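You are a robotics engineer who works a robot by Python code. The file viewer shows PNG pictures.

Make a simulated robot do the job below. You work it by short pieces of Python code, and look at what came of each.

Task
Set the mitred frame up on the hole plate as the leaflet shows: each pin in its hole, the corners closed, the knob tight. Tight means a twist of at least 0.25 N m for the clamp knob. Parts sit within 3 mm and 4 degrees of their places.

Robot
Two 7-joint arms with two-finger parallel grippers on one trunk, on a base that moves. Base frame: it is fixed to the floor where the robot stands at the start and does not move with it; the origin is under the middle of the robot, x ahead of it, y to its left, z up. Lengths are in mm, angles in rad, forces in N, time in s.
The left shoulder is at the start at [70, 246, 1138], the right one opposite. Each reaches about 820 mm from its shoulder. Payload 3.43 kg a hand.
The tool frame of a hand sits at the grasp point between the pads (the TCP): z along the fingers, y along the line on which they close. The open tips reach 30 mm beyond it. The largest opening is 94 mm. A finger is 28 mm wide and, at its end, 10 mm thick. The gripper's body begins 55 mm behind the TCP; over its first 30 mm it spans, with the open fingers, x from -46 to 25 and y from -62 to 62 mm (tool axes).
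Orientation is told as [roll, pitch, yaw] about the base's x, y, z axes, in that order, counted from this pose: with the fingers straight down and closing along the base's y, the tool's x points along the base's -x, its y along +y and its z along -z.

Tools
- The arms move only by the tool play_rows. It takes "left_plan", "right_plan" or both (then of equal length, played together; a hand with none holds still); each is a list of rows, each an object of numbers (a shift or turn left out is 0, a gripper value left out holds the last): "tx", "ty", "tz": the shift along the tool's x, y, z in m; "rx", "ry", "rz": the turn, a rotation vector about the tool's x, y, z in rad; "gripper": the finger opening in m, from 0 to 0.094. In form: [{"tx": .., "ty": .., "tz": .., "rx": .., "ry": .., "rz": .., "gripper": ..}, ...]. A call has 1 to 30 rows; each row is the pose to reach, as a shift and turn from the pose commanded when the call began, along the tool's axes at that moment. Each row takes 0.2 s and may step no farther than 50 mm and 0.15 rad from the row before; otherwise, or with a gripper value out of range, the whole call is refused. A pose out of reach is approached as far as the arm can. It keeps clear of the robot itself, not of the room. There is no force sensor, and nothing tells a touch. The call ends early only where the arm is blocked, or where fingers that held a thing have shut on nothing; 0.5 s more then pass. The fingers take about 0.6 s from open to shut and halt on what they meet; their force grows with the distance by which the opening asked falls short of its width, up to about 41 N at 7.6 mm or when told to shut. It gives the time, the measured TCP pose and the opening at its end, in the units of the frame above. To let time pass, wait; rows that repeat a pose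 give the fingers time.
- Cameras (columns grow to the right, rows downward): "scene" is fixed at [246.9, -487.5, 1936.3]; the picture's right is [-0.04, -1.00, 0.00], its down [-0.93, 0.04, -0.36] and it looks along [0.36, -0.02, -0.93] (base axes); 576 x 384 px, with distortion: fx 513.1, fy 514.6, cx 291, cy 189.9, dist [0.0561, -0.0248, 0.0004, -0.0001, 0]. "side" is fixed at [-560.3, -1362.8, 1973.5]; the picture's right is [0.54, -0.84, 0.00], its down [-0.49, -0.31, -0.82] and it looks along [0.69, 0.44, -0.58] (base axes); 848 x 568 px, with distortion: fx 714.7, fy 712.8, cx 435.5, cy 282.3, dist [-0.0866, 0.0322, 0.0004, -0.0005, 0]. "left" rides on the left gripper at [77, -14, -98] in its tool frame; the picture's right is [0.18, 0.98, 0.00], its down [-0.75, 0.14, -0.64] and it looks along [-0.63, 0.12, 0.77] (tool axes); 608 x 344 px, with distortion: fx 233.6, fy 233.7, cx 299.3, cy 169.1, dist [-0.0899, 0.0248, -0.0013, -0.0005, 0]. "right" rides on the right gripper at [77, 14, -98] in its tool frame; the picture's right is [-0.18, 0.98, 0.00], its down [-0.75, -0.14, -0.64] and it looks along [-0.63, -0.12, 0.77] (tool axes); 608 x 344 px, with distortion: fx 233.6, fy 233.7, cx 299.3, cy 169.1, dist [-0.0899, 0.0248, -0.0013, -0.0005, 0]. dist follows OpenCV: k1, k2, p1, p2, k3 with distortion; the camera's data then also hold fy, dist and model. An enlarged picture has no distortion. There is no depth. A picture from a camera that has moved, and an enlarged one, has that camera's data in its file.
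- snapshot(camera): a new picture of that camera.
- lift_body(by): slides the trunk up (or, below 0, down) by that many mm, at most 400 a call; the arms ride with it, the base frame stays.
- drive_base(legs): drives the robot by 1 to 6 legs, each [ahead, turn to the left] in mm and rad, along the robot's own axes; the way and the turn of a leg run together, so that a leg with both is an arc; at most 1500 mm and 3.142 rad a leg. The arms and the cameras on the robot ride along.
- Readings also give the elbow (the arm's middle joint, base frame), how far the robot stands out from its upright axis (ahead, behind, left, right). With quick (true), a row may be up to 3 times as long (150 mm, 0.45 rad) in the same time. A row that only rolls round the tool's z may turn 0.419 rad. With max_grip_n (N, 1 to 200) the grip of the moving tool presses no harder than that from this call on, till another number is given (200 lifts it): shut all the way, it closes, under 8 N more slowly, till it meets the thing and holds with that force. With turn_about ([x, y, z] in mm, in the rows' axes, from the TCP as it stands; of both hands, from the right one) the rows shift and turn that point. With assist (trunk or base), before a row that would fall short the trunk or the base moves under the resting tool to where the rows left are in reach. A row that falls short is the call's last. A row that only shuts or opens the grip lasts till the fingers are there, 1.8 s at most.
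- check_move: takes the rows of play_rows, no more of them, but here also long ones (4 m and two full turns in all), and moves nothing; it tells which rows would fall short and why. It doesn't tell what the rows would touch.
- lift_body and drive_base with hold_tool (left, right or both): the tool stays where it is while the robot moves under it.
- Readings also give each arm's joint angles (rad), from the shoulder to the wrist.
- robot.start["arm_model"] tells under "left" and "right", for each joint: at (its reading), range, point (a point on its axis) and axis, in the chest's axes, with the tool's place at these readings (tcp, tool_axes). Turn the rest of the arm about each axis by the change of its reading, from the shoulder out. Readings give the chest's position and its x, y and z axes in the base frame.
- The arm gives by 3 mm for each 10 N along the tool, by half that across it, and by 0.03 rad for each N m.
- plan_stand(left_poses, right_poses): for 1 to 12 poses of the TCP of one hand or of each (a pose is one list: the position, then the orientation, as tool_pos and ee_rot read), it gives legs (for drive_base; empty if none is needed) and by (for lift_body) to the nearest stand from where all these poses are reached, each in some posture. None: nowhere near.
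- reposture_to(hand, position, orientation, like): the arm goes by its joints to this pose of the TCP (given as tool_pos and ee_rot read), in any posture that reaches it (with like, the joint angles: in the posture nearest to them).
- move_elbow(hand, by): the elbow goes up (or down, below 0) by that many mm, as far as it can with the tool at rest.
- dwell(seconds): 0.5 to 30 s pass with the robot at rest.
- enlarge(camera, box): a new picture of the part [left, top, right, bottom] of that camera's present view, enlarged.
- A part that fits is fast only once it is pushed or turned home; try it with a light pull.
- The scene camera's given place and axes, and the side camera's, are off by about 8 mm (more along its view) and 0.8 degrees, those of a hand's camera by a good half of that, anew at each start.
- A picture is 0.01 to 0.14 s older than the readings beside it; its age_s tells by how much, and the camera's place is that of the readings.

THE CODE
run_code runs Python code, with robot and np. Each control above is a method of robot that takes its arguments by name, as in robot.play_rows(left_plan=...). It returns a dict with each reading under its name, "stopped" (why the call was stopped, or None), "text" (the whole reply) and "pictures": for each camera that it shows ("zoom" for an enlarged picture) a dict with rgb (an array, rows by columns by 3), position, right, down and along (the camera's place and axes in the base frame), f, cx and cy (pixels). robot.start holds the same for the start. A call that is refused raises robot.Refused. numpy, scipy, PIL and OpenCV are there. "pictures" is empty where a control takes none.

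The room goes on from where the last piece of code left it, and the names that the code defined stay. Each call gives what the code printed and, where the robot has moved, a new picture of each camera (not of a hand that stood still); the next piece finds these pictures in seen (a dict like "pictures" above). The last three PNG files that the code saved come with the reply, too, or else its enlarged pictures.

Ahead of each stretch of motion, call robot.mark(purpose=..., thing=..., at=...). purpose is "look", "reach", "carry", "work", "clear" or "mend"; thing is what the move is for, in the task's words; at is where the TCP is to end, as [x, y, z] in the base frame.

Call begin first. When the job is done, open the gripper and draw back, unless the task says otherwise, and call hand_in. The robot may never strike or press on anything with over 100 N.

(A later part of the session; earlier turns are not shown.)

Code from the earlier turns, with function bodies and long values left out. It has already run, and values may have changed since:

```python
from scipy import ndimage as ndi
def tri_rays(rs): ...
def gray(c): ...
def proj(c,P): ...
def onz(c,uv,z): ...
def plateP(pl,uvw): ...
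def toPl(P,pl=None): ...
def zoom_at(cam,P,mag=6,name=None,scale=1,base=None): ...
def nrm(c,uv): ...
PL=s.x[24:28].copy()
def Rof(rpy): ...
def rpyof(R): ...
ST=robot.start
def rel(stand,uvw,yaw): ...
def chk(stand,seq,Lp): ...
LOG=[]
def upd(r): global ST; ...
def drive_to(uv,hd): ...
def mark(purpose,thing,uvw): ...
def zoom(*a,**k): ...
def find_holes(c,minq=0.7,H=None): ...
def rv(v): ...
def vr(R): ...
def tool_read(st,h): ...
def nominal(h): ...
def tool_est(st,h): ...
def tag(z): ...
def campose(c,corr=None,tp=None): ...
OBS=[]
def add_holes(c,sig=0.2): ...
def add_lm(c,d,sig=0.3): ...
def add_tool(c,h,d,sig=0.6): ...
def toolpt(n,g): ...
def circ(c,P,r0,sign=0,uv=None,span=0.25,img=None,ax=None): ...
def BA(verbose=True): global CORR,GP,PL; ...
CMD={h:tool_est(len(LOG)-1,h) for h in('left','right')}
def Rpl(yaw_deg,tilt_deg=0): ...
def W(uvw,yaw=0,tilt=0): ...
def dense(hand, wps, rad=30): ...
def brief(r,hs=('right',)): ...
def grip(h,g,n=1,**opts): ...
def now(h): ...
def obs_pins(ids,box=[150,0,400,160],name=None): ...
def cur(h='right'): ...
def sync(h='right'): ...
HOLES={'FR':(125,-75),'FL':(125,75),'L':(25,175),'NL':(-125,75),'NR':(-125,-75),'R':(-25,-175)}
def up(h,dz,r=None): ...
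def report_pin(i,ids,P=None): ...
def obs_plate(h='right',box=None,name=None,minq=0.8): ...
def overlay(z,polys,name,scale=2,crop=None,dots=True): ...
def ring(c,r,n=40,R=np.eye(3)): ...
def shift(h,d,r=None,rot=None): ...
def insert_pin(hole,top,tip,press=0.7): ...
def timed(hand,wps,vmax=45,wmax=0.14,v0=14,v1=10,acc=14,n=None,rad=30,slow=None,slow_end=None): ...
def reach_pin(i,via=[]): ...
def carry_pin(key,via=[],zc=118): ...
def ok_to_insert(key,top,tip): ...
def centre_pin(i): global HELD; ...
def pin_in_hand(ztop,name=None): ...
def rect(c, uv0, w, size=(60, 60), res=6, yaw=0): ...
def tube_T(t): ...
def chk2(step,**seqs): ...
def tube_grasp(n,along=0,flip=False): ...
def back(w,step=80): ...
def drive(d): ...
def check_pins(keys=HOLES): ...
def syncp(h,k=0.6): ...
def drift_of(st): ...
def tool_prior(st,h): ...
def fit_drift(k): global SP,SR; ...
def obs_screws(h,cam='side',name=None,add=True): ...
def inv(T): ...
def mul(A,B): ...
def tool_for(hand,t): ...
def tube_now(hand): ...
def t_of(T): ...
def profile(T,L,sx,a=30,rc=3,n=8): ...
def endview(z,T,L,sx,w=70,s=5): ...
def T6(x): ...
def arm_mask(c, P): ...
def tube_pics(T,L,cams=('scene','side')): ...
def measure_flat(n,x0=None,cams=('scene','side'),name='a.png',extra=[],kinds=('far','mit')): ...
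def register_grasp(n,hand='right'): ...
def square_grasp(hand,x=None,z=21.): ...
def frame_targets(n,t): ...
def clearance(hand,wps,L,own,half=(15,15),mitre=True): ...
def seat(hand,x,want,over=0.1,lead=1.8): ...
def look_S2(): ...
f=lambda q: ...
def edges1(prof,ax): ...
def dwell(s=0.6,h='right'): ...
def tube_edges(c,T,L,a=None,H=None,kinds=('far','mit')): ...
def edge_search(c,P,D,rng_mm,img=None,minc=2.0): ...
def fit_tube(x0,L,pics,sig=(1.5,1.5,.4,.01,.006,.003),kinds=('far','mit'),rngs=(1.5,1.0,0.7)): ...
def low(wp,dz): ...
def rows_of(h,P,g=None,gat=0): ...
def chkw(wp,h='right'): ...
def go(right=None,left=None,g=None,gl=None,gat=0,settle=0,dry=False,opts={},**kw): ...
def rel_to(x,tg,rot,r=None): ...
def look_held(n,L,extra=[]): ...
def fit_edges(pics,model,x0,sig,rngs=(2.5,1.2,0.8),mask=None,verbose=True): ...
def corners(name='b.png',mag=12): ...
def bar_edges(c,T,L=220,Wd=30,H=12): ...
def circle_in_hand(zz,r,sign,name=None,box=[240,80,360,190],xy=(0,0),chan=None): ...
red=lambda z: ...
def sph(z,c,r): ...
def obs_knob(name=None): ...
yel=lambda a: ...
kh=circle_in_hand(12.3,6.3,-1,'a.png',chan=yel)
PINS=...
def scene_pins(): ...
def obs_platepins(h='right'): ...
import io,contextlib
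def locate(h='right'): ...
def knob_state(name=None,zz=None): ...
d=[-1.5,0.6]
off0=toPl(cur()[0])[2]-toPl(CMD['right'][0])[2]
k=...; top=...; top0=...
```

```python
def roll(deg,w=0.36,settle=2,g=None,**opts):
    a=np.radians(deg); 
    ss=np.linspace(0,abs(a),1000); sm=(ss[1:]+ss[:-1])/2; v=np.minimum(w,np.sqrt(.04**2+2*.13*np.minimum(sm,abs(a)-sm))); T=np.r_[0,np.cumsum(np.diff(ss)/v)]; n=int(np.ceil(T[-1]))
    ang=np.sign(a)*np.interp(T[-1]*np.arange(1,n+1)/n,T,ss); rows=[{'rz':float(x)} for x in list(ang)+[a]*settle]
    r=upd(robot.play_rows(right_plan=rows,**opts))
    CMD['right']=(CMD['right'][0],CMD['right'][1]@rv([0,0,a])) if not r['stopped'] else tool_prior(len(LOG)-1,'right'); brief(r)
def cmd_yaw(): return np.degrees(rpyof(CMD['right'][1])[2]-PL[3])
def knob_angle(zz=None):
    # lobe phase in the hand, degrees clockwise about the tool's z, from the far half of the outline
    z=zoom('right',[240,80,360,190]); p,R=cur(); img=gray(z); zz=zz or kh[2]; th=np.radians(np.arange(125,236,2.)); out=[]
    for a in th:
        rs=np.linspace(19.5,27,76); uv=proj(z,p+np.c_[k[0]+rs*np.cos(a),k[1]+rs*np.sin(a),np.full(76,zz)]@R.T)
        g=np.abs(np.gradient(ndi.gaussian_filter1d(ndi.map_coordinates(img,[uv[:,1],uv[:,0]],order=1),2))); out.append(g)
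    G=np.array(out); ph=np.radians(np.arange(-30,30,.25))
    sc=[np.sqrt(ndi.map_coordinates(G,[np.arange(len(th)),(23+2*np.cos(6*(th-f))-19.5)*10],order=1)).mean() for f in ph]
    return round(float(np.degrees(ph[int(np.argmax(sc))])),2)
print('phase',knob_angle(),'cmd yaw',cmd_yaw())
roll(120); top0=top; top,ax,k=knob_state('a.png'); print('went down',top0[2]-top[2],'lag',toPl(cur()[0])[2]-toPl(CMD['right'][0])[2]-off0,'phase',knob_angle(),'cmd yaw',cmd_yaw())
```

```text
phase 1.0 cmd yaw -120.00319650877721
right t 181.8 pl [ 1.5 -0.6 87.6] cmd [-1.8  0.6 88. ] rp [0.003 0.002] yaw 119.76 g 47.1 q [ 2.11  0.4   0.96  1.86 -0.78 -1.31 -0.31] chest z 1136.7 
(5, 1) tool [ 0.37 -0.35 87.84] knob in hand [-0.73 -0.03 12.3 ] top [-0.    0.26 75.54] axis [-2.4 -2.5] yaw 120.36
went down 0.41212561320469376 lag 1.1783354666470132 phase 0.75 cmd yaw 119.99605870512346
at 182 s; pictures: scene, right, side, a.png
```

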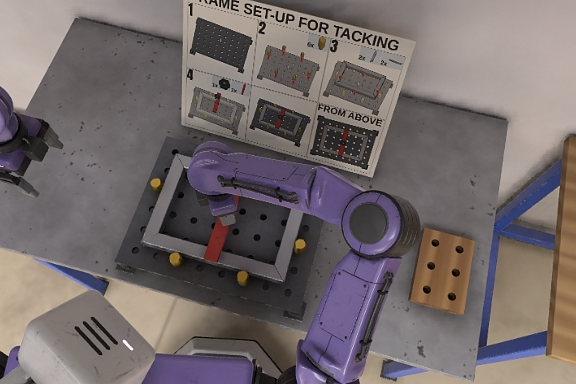

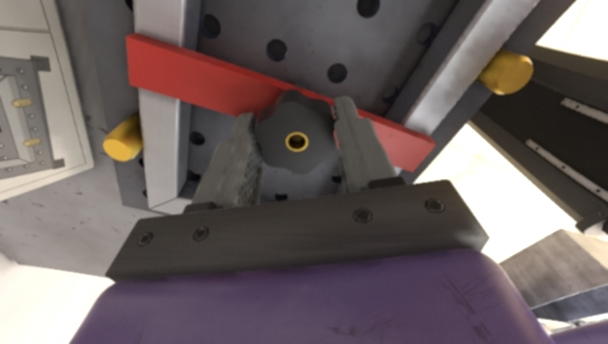

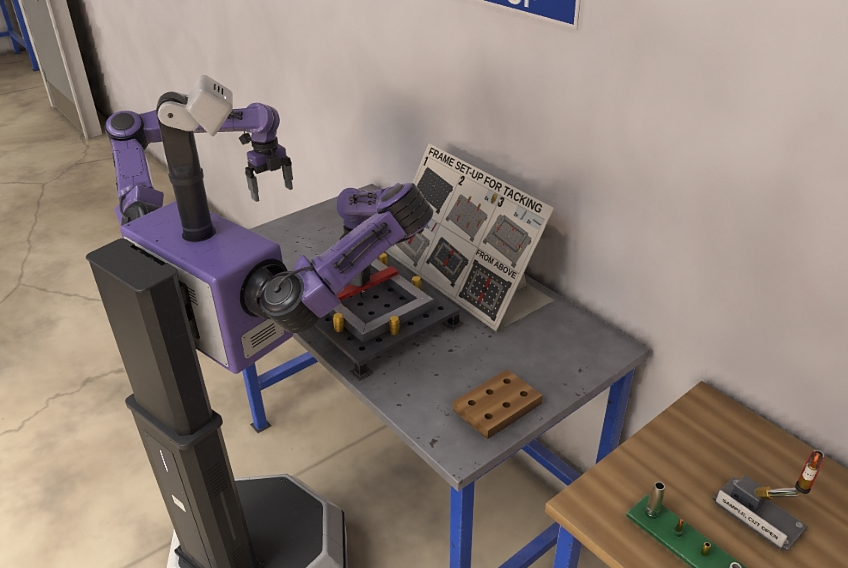

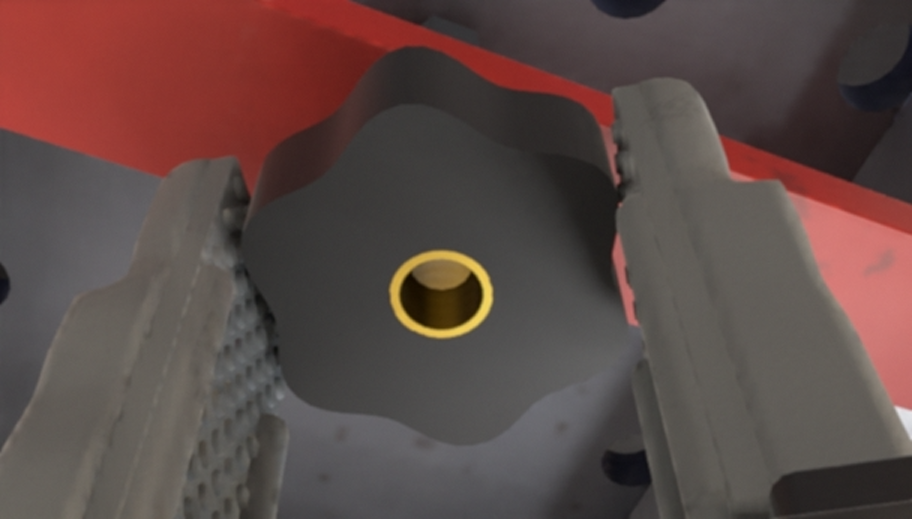

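```python
HIST=[(0,75.95),(120,top[2])]
def after(deg):
    global top,ax,k
    top0=top; top,ax,k=knob_state('a.png'); HIST.append((HIST[-1][0]+deg,round(float(top[2]),2)))
    print('went down',round(top0[2]-top[2],2),'lag',round(toPl(cur()[0])[2]-toPl(CMD['right'][0])[2]-off0,2),'phase',knob_angle(),'cmd yaw',round(cmd_yaw(),2))
roll(180); after(180); zoom_at('side',plateP(PL,[0,0,55]),16,'b.png',1.2); print([l for l in ST['text'].split('\n') if 'allow' in l])
```

```text
right t 184.5 pl [ 0.7  0.4 86.8] cmd [-1.8  0.6 88.1] rp [0.004 0.004] yaw -59.98 g 47.1 q [ 2.57 -0.14  0.45  1.87  0.02 -0.82  2.07] chest z 1137.1 
(6, 1) tool [-0.32  0.41 87.  ] knob in hand [-0.66 -0.04 12.3 ] top [-0.01 -0.14 74.7 ] axis [1.  3.2] yaw -59.59
went down 0.84 lag 0.33 phase 1.0 cmd yaw -60.0
["right joints allow a turn about the tool's z of: [0.698, -6.283]"]
at 185 s; pictures: scene, right, side, a.png, b.png
```

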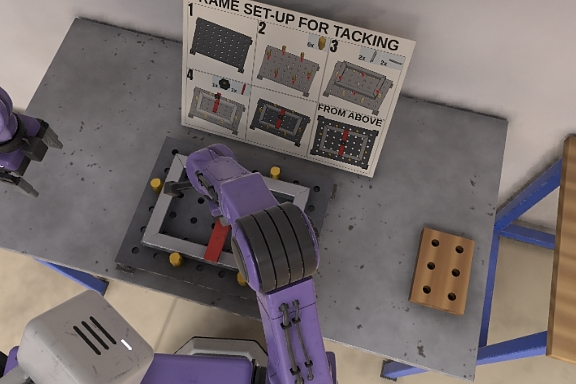

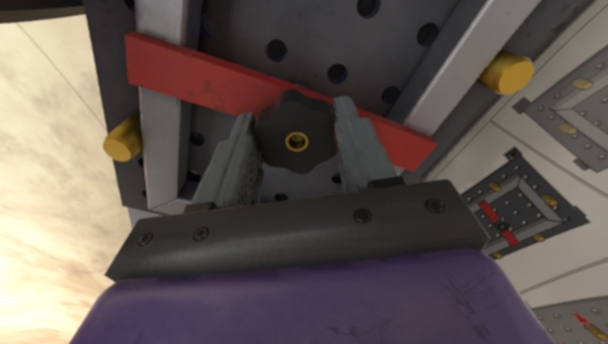

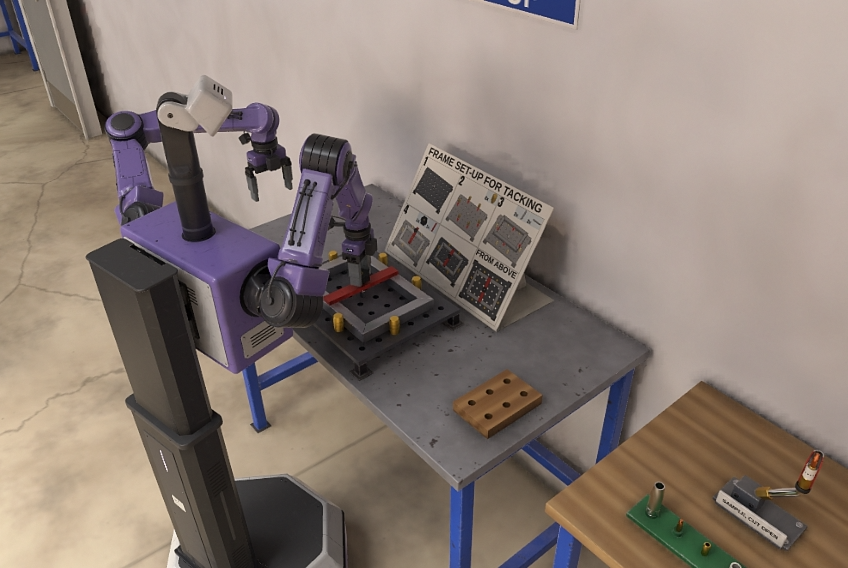

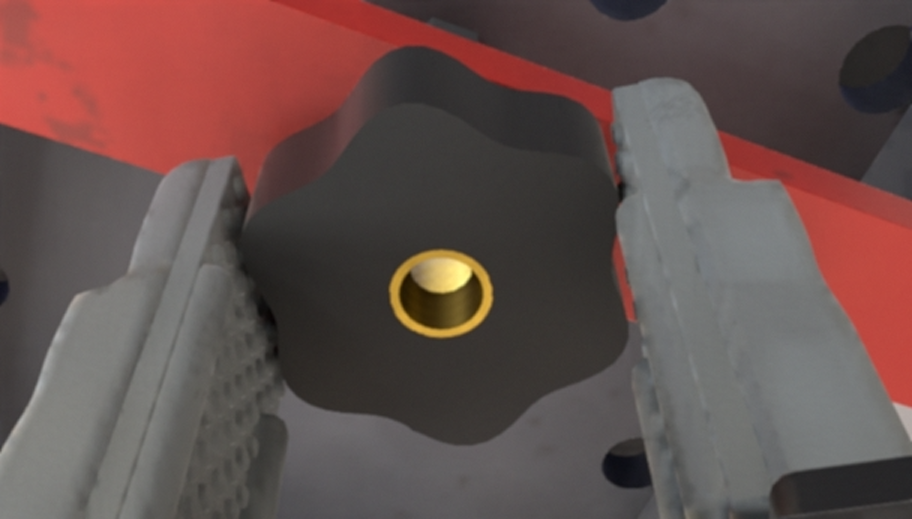

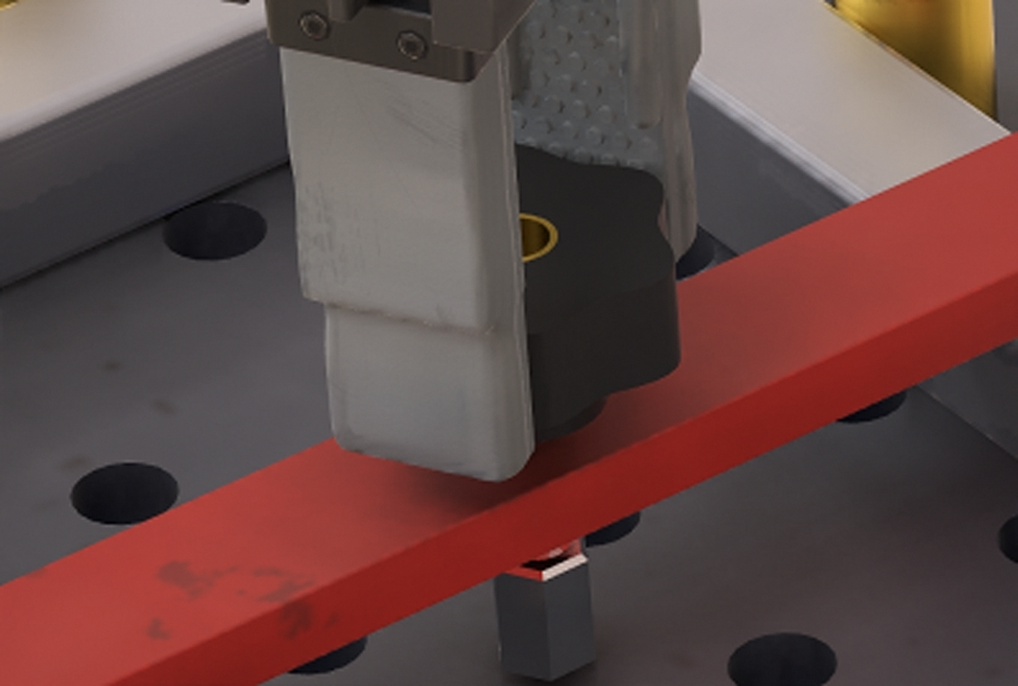

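```python
def roll(deg,w=0.38,settle=1,pre=None,tz=0,**opts):
    a=np.radians(deg)
    ss=np.linspace(0,abs(a),1000); sm=(ss[1:]+ss[:-1])/2; v=np.minimum(w,np.sqrt(.04**2+2*.13*np.minimum(sm,abs(a)-sm))); T=np.r_[0,np.cumsum(np.diff(ss)/v)]; n=int(np.ceil(T[-1]))
    ang=np.sign(a)*np.interp(T[-1]*np.arange(1,n+1)/n,T,ss); rows=[{'rz':float(x),'tz':tz/1000} for x in list(ang)+[a]*settle]
    if pre is not None: rows.insert(0,{'gripper':pre/1000})
    c=robot.check_move(right_plan=rows); assert 'every row' in c['text'],c['text']
    r=upd(robot.play_rows(right_plan=rows,**opts))
    CMD['right']=(CMD['right'][0]+tz*CMD['right'][1][:,2],CMD['right'][1]@rv([0,0,a])) if not r['stopped'] else tool_prior(len(LOG)-1,'right'); brief(r)
    if r['stopped']: raise RuntimeError('stopped')
def stroke(deg=300):
    roll(-300,pre=58,settle=0)
    roll(deg,pre=0,tz=1.2*deg/300); after(deg)
stroke()
if 1.0<HIST[-2][1]-HIST[-1][1]<1.6 and abs(k[0]-kh[0])<1:
    stroke()
    if 1.0<HIST[-2][1]-HIST[-1][1]<1.6 and abs(k[0]-kh[0])<1 and top[2]>71.8: stroke()
print(HIST); zoom_at('side',plateP(PL,[0,0,55]),16,'b.png',1.2);
```

```text
right t 188.9 pl [ 2.4  0.1 87.6] cmd [-1.9  0.6 88.1] rp [ 0.002 -0.003] yaw -120.08 g 58.6 q [ 1.78  0.54  1.32  1.86 -0.94 -1.66 -2.19] chest z 1137.4 
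right t 193.3 pl [ 1.7  0.9 86.9] cmd [-1.9  0.6 86.9] rp [0.001 0.   ] yaw -60.27 g 47.2 q [ 2.56 -0.13  0.45  1.86 -0.   -0.82  2.09] chest z 1137.1 
(6, 1) tool [-0.43  0.8  85.82] knob in hand [-0.94 -0.07 12.3 ] top [-0.02 -0.05 73.52] axis [-0.  -0.5] yaw -59.78
went down 1.18 lag 0.36 phase 1.0 cmd yaw -60.0
right t 197.7 pl [ 2.5  0.8 85.5] cmd [-1.9  0.6 86.9] rp [ 0.002 -0.001] yaw -120.14 g 58.3 q [ 1.78  0.53  1.31  1.86 -0.94 -1.65 -2.19] chest z 1137.1 
right t 202.1 pl [-0.5  1.5 85.1] cmd [-1.9  0.6 85.7] rp [0.001 0.003] yaw -60.27 g 47.4 q [ 2.55 -0.13  0.46  1.87 -0.01 -0.82  2.1 ] chest z 1137.2 
(6, 1) tool [-0.73  1.25 84.3 ] knob in hand [-1.68 -0.1  12.3 ] top [ 0.03 -0.23 72.  ] axis [0.  1.5] yaw -59.95
went down 1.52 lag 0.06 phase 1.0 cmd yaw -60.0
[(0, 75.95), (120, np.float64(75.54018412094592)), (300, 74.7), (600, 73.52), (900, 72.0)]
at 202 s; pictures: scene, side, a.png, b.png
```

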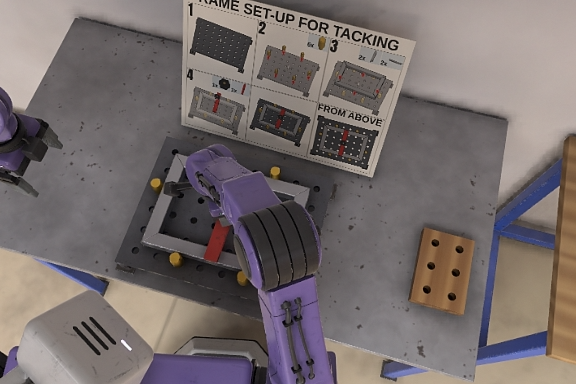

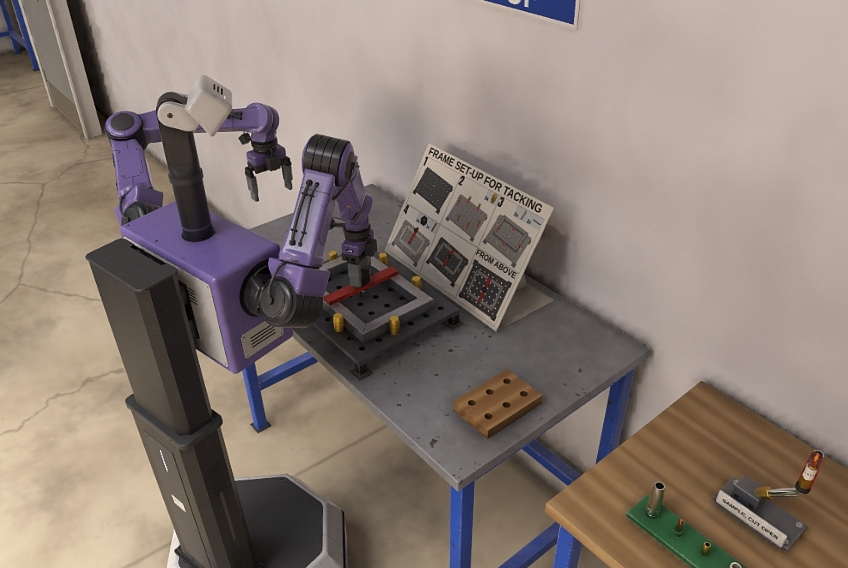

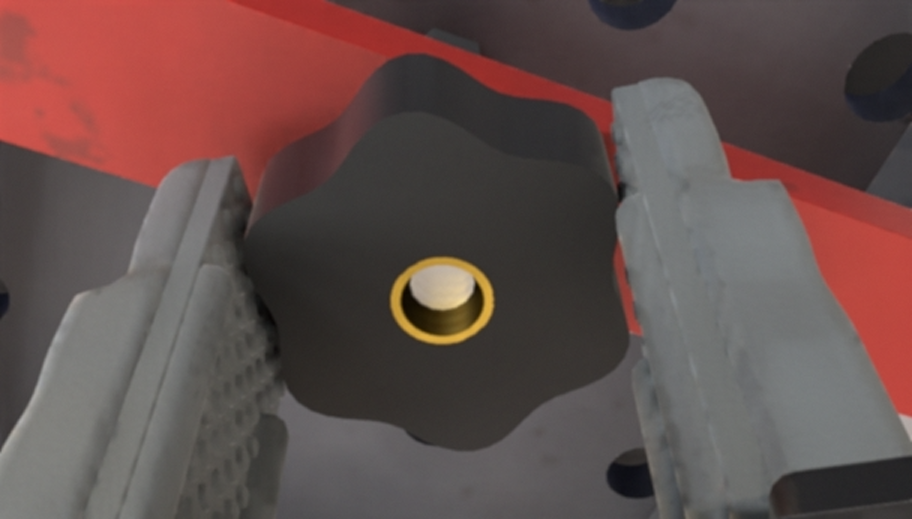

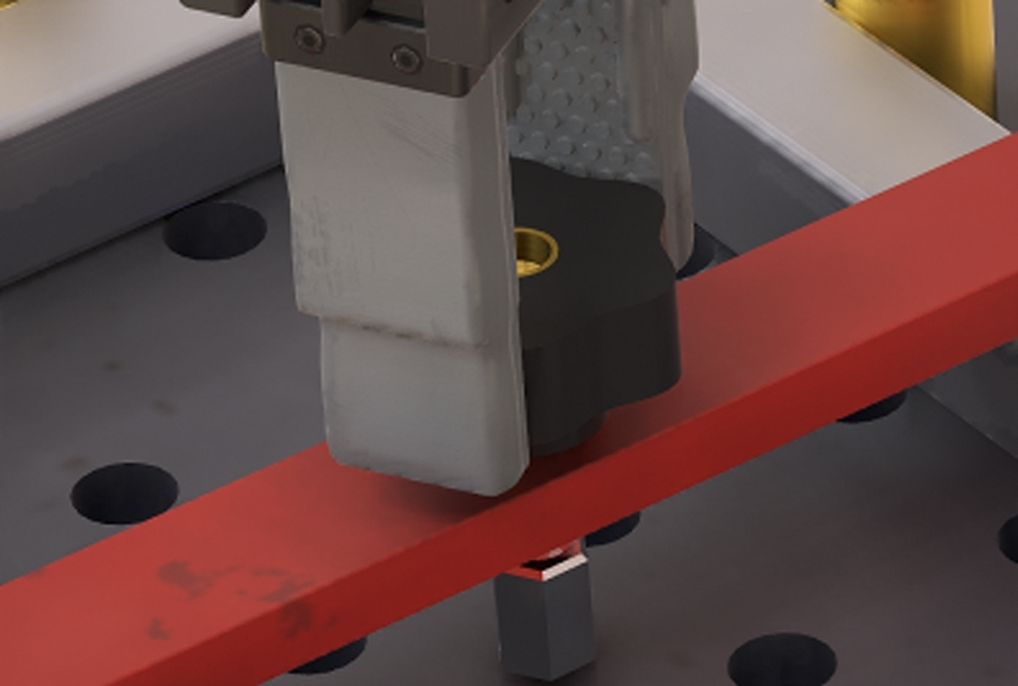

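```python
def roll(deg,w=0.38,settle=1,pre=None,d=(0,0,0),**opts):
    a=np.radians(deg); D=rv([0,0,PL[3]])@np.array(d,float); t=CMD['right'][1].T@D/1000
    ss=np.linspace(0,abs(a),1000); sm=(ss[1:]+ss[:-1])/2; v=np.minimum(w,np.sqrt(.04**2+2*.13*np.minimum(sm,abs(a)-sm))); T=np.r_[0,np.cumsum(np.diff(ss)/v)]; n=int(np.ceil(T[-1]))
    ang=np.sign(a)*np.interp(T[-1]*np.arange(1,n+1)/n,T,ss); rows=[dict(rz=float(x),tx=float(t[0]),ty=float(t[1]),tz=float(t[2])) for x in list(ang)+[a]*settle]
    if pre is not None: rows.insert(0,{'gripper':pre/1000})
    c=robot.check_move(right_plan=rows); assert 'every row' in c['text'],c['text']
    r=upd(robot.play_rows(right_plan=rows,**opts))
    CMD['right']=(CMD['right'][0]+D,CMD['right'][1]@rv([0,0,a])) if not r['stopped'] else tool_prior(len(LOG)-1,'right'); brief(r)
    if r['stopped']: raise RuntimeError('stopped')
roll(-300,pre=58,settle=0,d=(-0.6,-1.0,0)); knob_state()
roll(300,pre=0,d=(0,0,-1.3)); after(300); print(HIST)
def side_knob(name='b.png'):
    z=zoom_at('side',plateP(PL,[0,0,55]),16); overlay(z,[ring(plateP(PL,[0,0,70]),6.3,24),ring(plateP(PL,[0,0,42]),12.5)],name,1.5); return z
side_knob();
```

```text
right t 206.3 pl [-0.2  0.9 86.1] cmd [-2.5 -0.4 85.7] rp [ 0.004 -0.001] yaw -120.31 g 58.4 q [ 1.77  0.54  1.32  1.86 -0.95 -1.66 -2.18] chest z 1138.3 
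(6, 1) tool [-0.13  0.55 85.21] knob in hand [-0.04  0.32 12.3 ] top [ 0.14  0.3  72.91] axis [ 1.1 -4. ] yaw -120.25
right t 210.6 pl [ 1.2 -0.9 83. ] cmd [-2.5 -0.4 84.4] rp [0.003 0.004] yaw -60.21 g 47.6 q [ 2.55 -0.11  0.46  1.87 -0.05 -0.81  2.12] chest z 1138.3 
(6, 1) tool [-0.07  0.1  83.94] knob in hand [ 0.24  0.04 12.3 ] top [-0.14  0.36 71.64] axis [1.2 3.3] yaw -59.8
went down 0.36 lag 0.98 phase 1.0 cmd yaw -60.0
[(0, 75.95), (120, np.float64(75.54018412094592)), (300, 74.7), (600, 73.52), (900, 72.0), (1200, 71.64)]
at 211 s; pictures: scene, side, a.png, b.png
```

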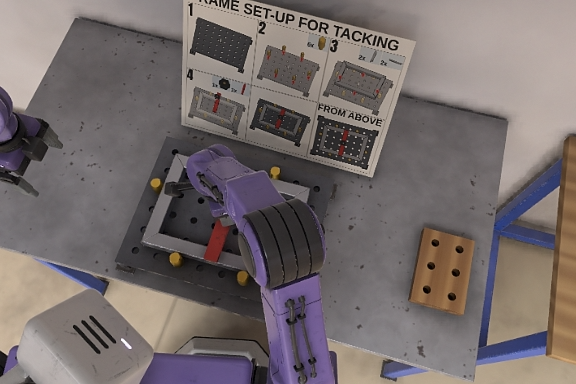

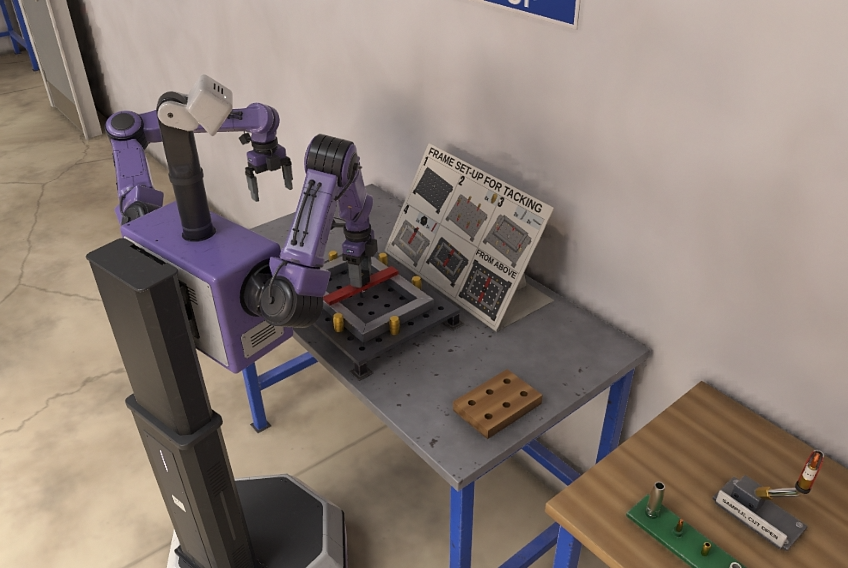

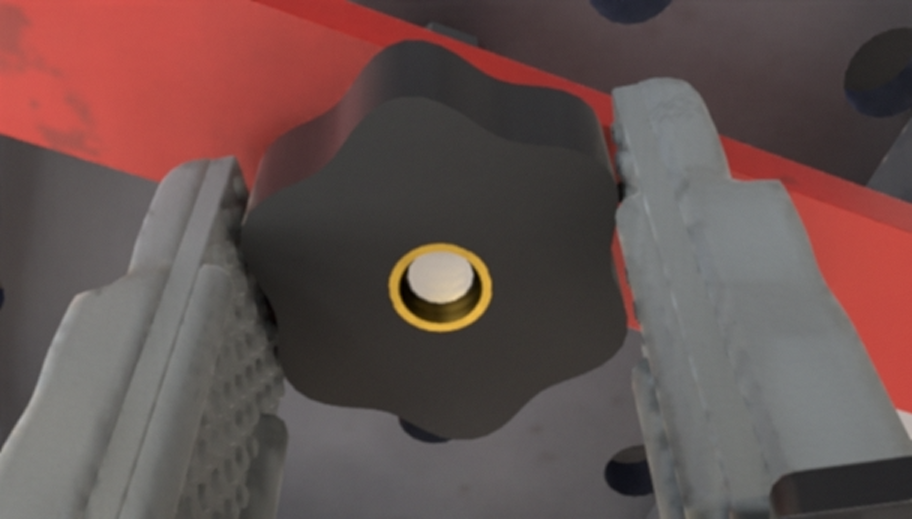

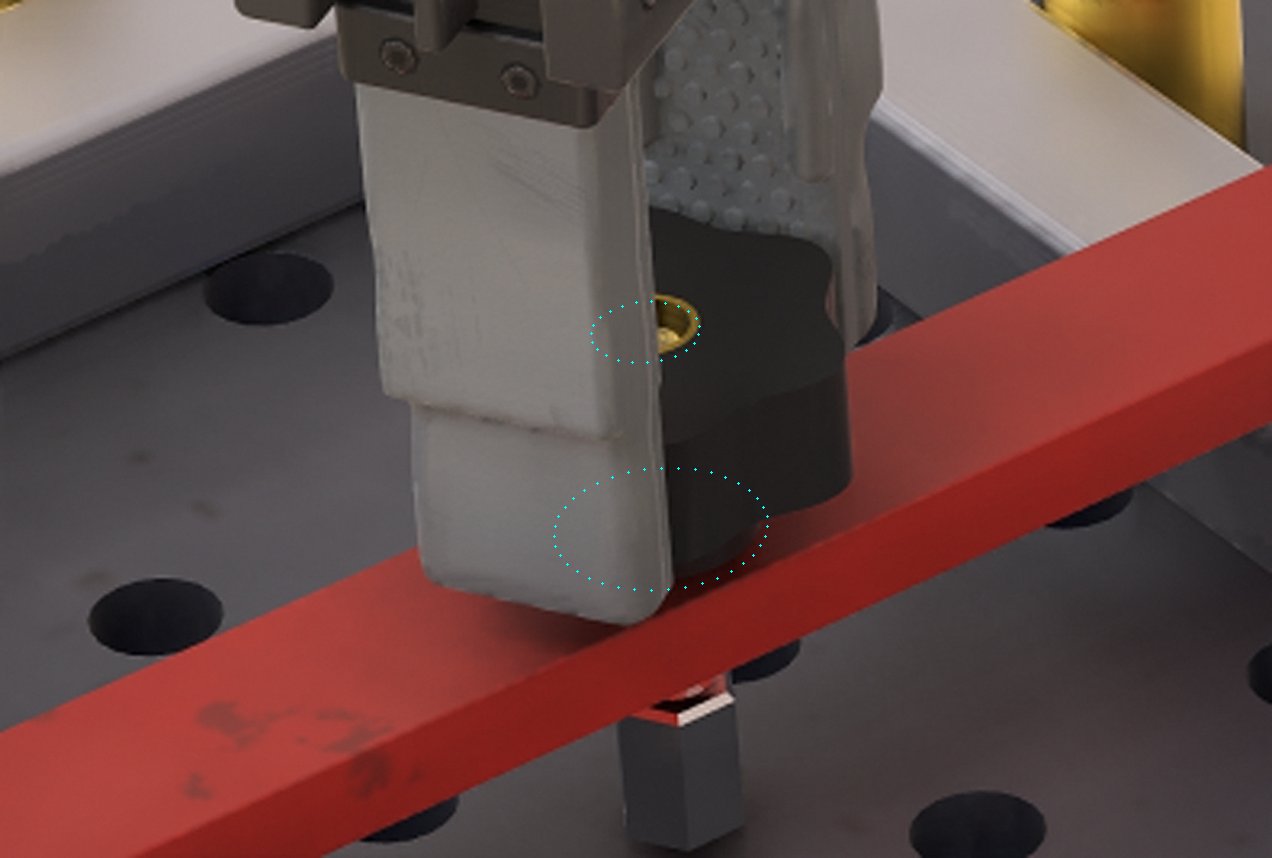

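```python
def knob_height():
    z=zoom('right',[240,80,360,190]); p,R=cur(); o=campose(z)[0]; d=p+R@k-o; d/=np.linalg.norm(d)
    return round(float(toPl(tri_rays([(o,d),(plateP(PL,[0,0,0]),np.array([0,0,1.]))])[0])[2]),2)
def after(deg):
    global top,ax,k
    top,ax,k=knob_state('a.png'); y=np.degrees(rpyof(cur()[1])[2]-PL[3]); lag=(y-cmd_yaw()+180)%360-180; ph=knob_angle(); hh=knob_height()
    HIST.append((HIST[-1][0]+deg,hh,round(lag,2),ph)); print('turned',HIST[-1][0],'height',hh,'wrist lag deg',round(lag,2),'phase',ph); return lag,ph
after(0)
roll(-300,pre=58,settle=0,d=(0.1,0.1,0)); after(0)
roll(200,pre=0,d=(0,0,-0.9),max_grip_n=20,settle=2); lag,ph=after(200)
for i in range(4):
    if lag>0.9 or abs(ph-1)>1.5: break
    roll(30,w=.14,settle=2); lag,ph=after(30)
side_knob();
```

```text
(6, 1) tool [-0.08  0.07 83.92] knob in hand [ 0.24  0.04 12.3 ] top [-0.15  0.33 71.62] axis [1.5 3.2] yaw -59.78
turned 1200 height 71.06 wrist lag deg 0.22 phase 1.0
right t 215.0 pl [ 0.1  0.7 83.5] cmd [-2.4 -0.3 84.4] rp [0.002 0.   ] yaw -120.25 g 58.2 q [ 1.75  0.54  1.34  1.87 -0.96 -1.67 -2.17] chest z 1138.1 
(6, 1) tool [-1.11  0.19 83.75] knob in hand [ 0.65  0.96 12.3 ] top [ 0.06  0.25 71.45] axis [ 1.6 -2. ] yaw -120.32
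turned 1200 height 71.1 wrist lag deg -0.32 phase 0.75
right t 219.0 pl [-0.3  0.4 82.4] cmd [-2.4 -0.2 83.5] rp [ 0.001 -0.002] yaw 39.49 g 48.0 q [ 2.3   0.24  0.74  1.87 -0.61 -1.06  0.88] chest z 1136.9 
(8, 0) tool [-0.01 -0.02 82.71] knob in hand [ 0.04 -0.04 12.3 ] top [-0.   -0.04 70.41] axis [0.5 3.1] yaw 39.92
turned 1400 height 70.37 wrist lag deg -0.08 phase 1.0
right t 220.7 pl [-0.3  0.5 82.3] cmd [-2.5 -0.2 83.5] rp [ 0.003 -0.003] yaw 9.98 g 48.0 q [ 2.39  0.14  0.65  1.87 -0.48 -0.96  1.27] chest z 1136.6 
(10, 1) tool [-0.1  -0.04 82.66] knob in hand [ 0.04 -0.02 12.3 ] top [-0.1  -0.05 70.36] axis [2.8 2.4] yaw 10.15
turned 1430 height 70.21 wrist lag deg 0.15 phase 1.0
right t 222.1 pl [-0.2  0.5 82.2] cmd [-2.5 -0.2 83.5] rp [ 0.001 -0.002] yaw -19.13 g 48.1 q [ 2.46  0.04  0.56  1.87 -0.32 -0.88  1.63] chest z 1137.7 
(9, 1) tool [ 0.04  0.   82.46] knob in hand [ 0.04 -0.02 12.3 ] top [ 0.01  0.01 70.16] axis [1.  1.1] yaw -18.94
turned 1460 height 70.16 wrist lag deg 1.06 phase 0.5
at 222 s; pictures: scene, right, side, a.png, b.png
```

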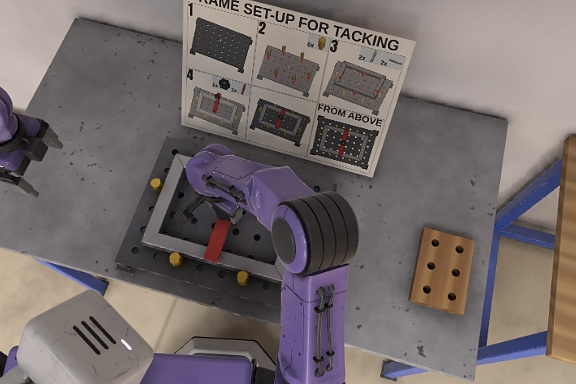

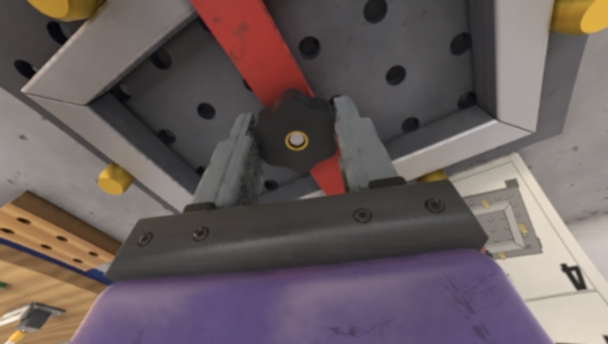

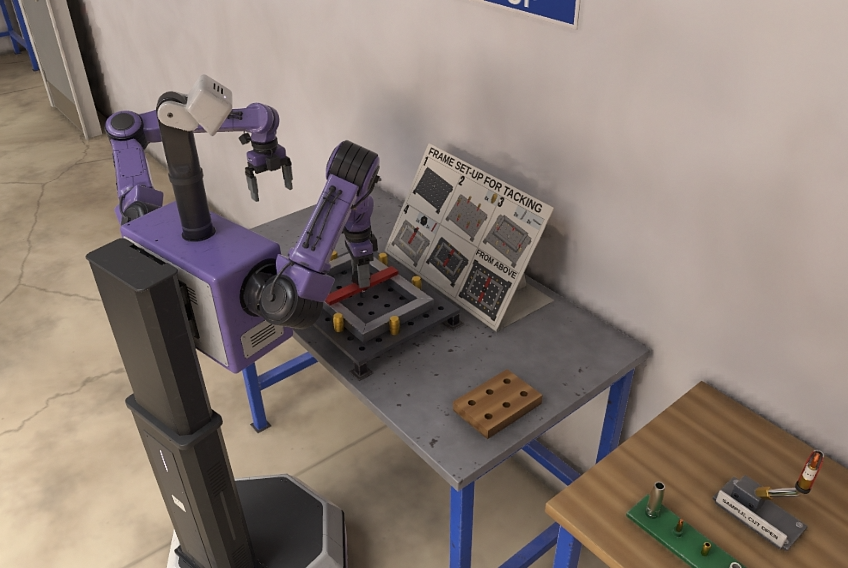

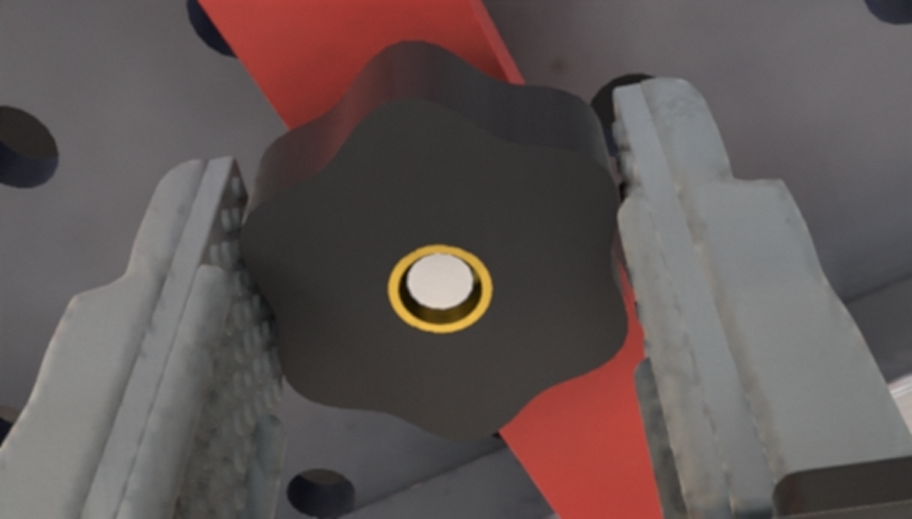

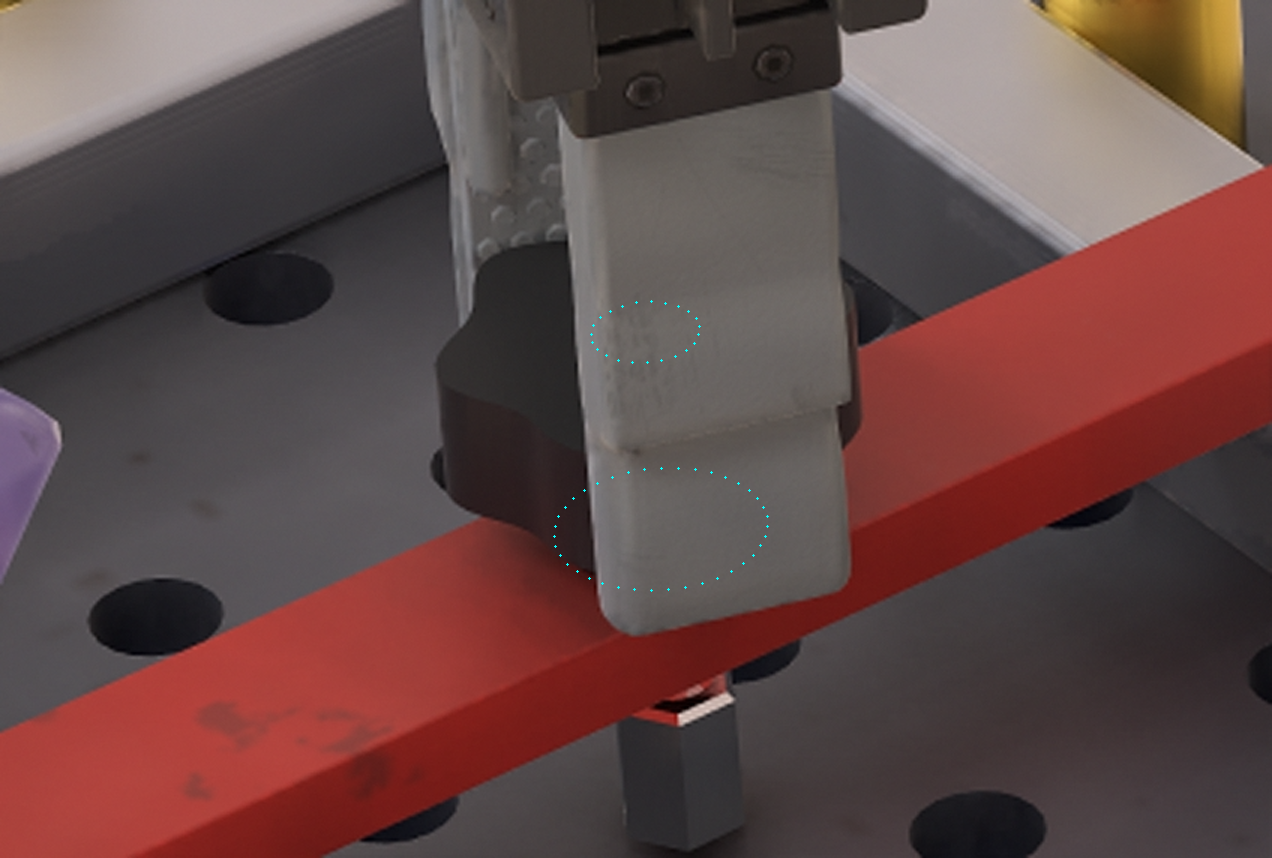

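```python
roll(10,w=.05,settle=3); lag,ph=after(10); print('twist about',np.radians(lag-0.15)/0.03)
```

```text
right t 223.6 pl [-0.3  0.7 82.5] cmd [-2.5 -0.2 83.5] rp [ 0.003 -0.001] yaw -29.73 g 47.0 q [ 2.48  0.    0.55  1.87 -0.27 -0.87  1.78] chest z 1136.2 
(9, 2) tool [-0.86  0.43 82.29] knob in hand [-0.96 -0.04 12.3 ] top [-0.01 -0.08 69.99] axis [2.  0.2] yaw -29.6
turned 1470 height 70.05 wrist lag deg 0.4 phase -9.5
twist about 0.14505507942682797
at 224 s; pictures: scene, right, side, a.png
```

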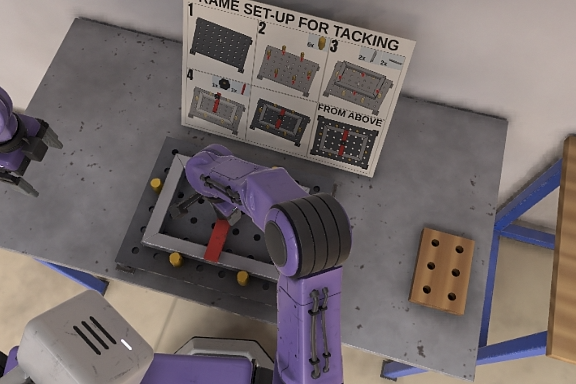

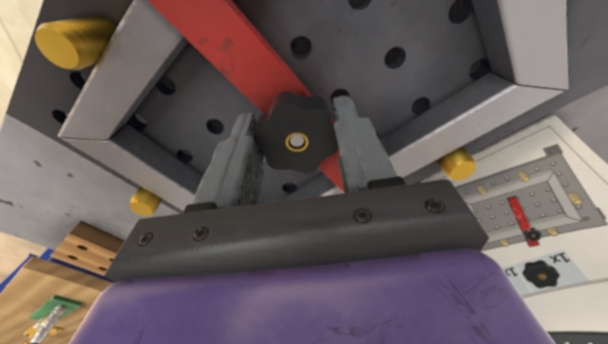

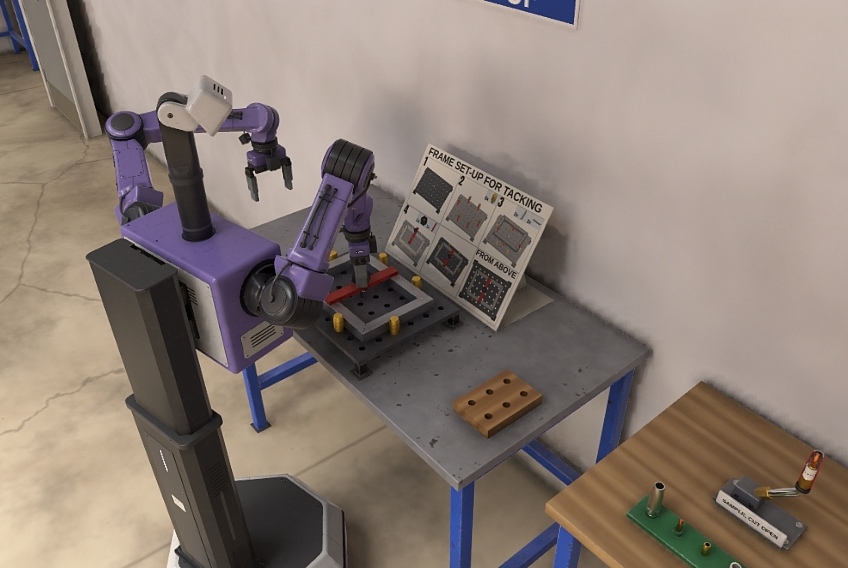

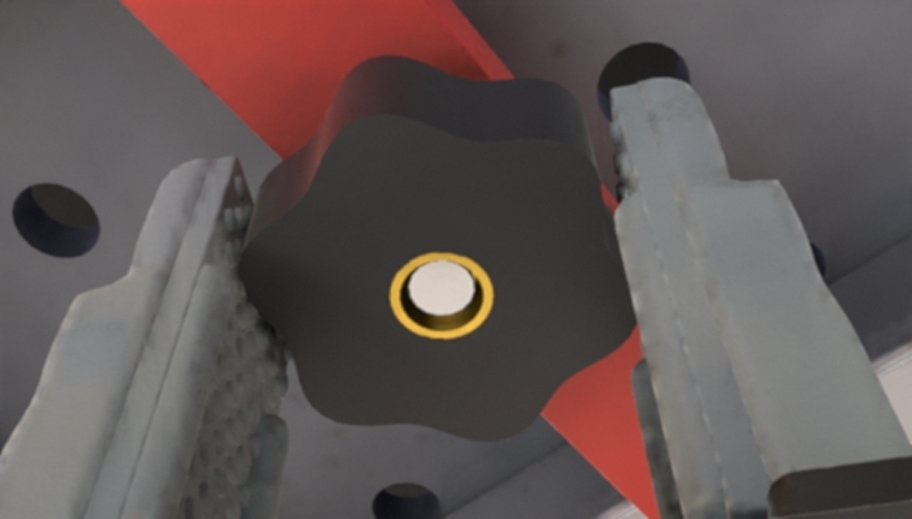

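```python
def knob_abs(): return round(-np.degrees(rpyof(cur()[1])[2]-PL[3])+ph,2)
print('knob angle',knob_abs())
roll(7,w=.04,settle=3,pre=0,max_grip_n=32); lag,ph=after(7); print('twist about',np.radians(lag-0.15)/0.03,'knob angle',knob_abs())
```

```text
knob angle 20.1
right t 225.3 pl [ 0.2  0.6 82.5] cmd [-2.5 -0.2 83.5] rp [-0.001  0.   ] yaw -36.26 g 46.4 q [ 2.49 -0.02  0.52  1.87 -0.22 -0.86  1.85] chest z 1136.2 
(9, 2) tool [-0.39  0.28 82.3 ] knob in hand [-0.5  -0.06 12.3 ] top [-0.02 -0.07 70.  ] axis [ 0.6 -0.9] yaw -36.12
turned 1477 height 70.06 wrist lag deg 0.88 phase -13.5
twist about 0.42461854137438504 knob angle 22.62
at 225 s; pictures: scene, right, side, a.png
```

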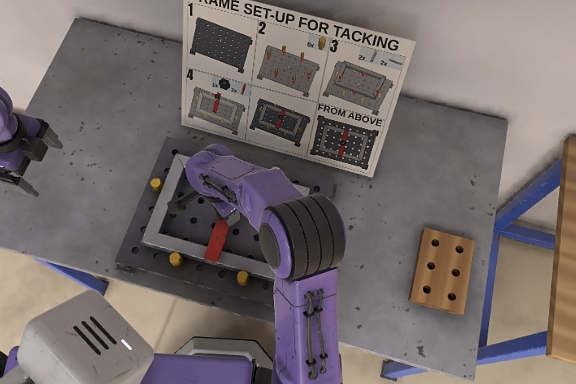

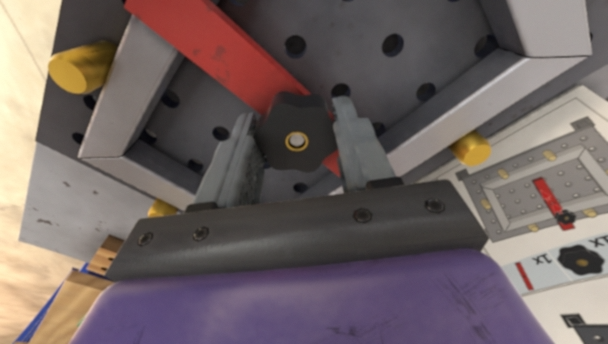

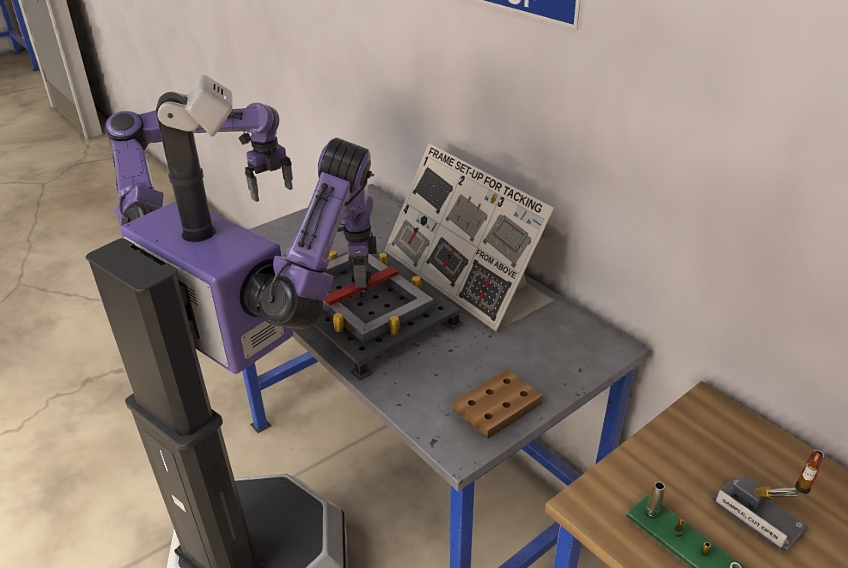

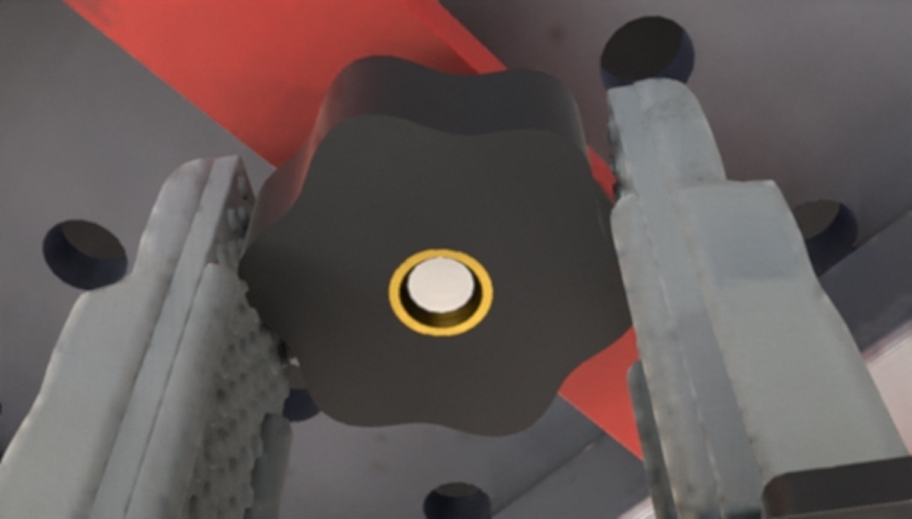

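```python
roll(7,w=.04,settle=3); lag,ph=after(7); print('twist about',np.radians(lag-0.15)/0.03,'knob angle',knob_abs())
```

```text
right t 226.8 pl [ 0.1  0.7 82.5] cmd [-2.5 -0.2 83.5] rp [-0.003  0.002] yaw -43.19 g 46.4 q [ 2.5  -0.05  0.51  1.87 -0.17 -0.85  1.93] chest z 1136.2 
(7, 2) tool [-0.38  0.43 82.27] knob in hand [-0.64 -0.06 12.3 ] top [ 0.03 -0.05 69.97] axis [-1.6 -0.3] yaw -42.98
turned 1484 height 70.06 wrist lag deg 1.02 phase -15.0
twist about 0.5051335100331289 knob angle 27.98
at 227 s; pictures: scene, right, side, a.png
```

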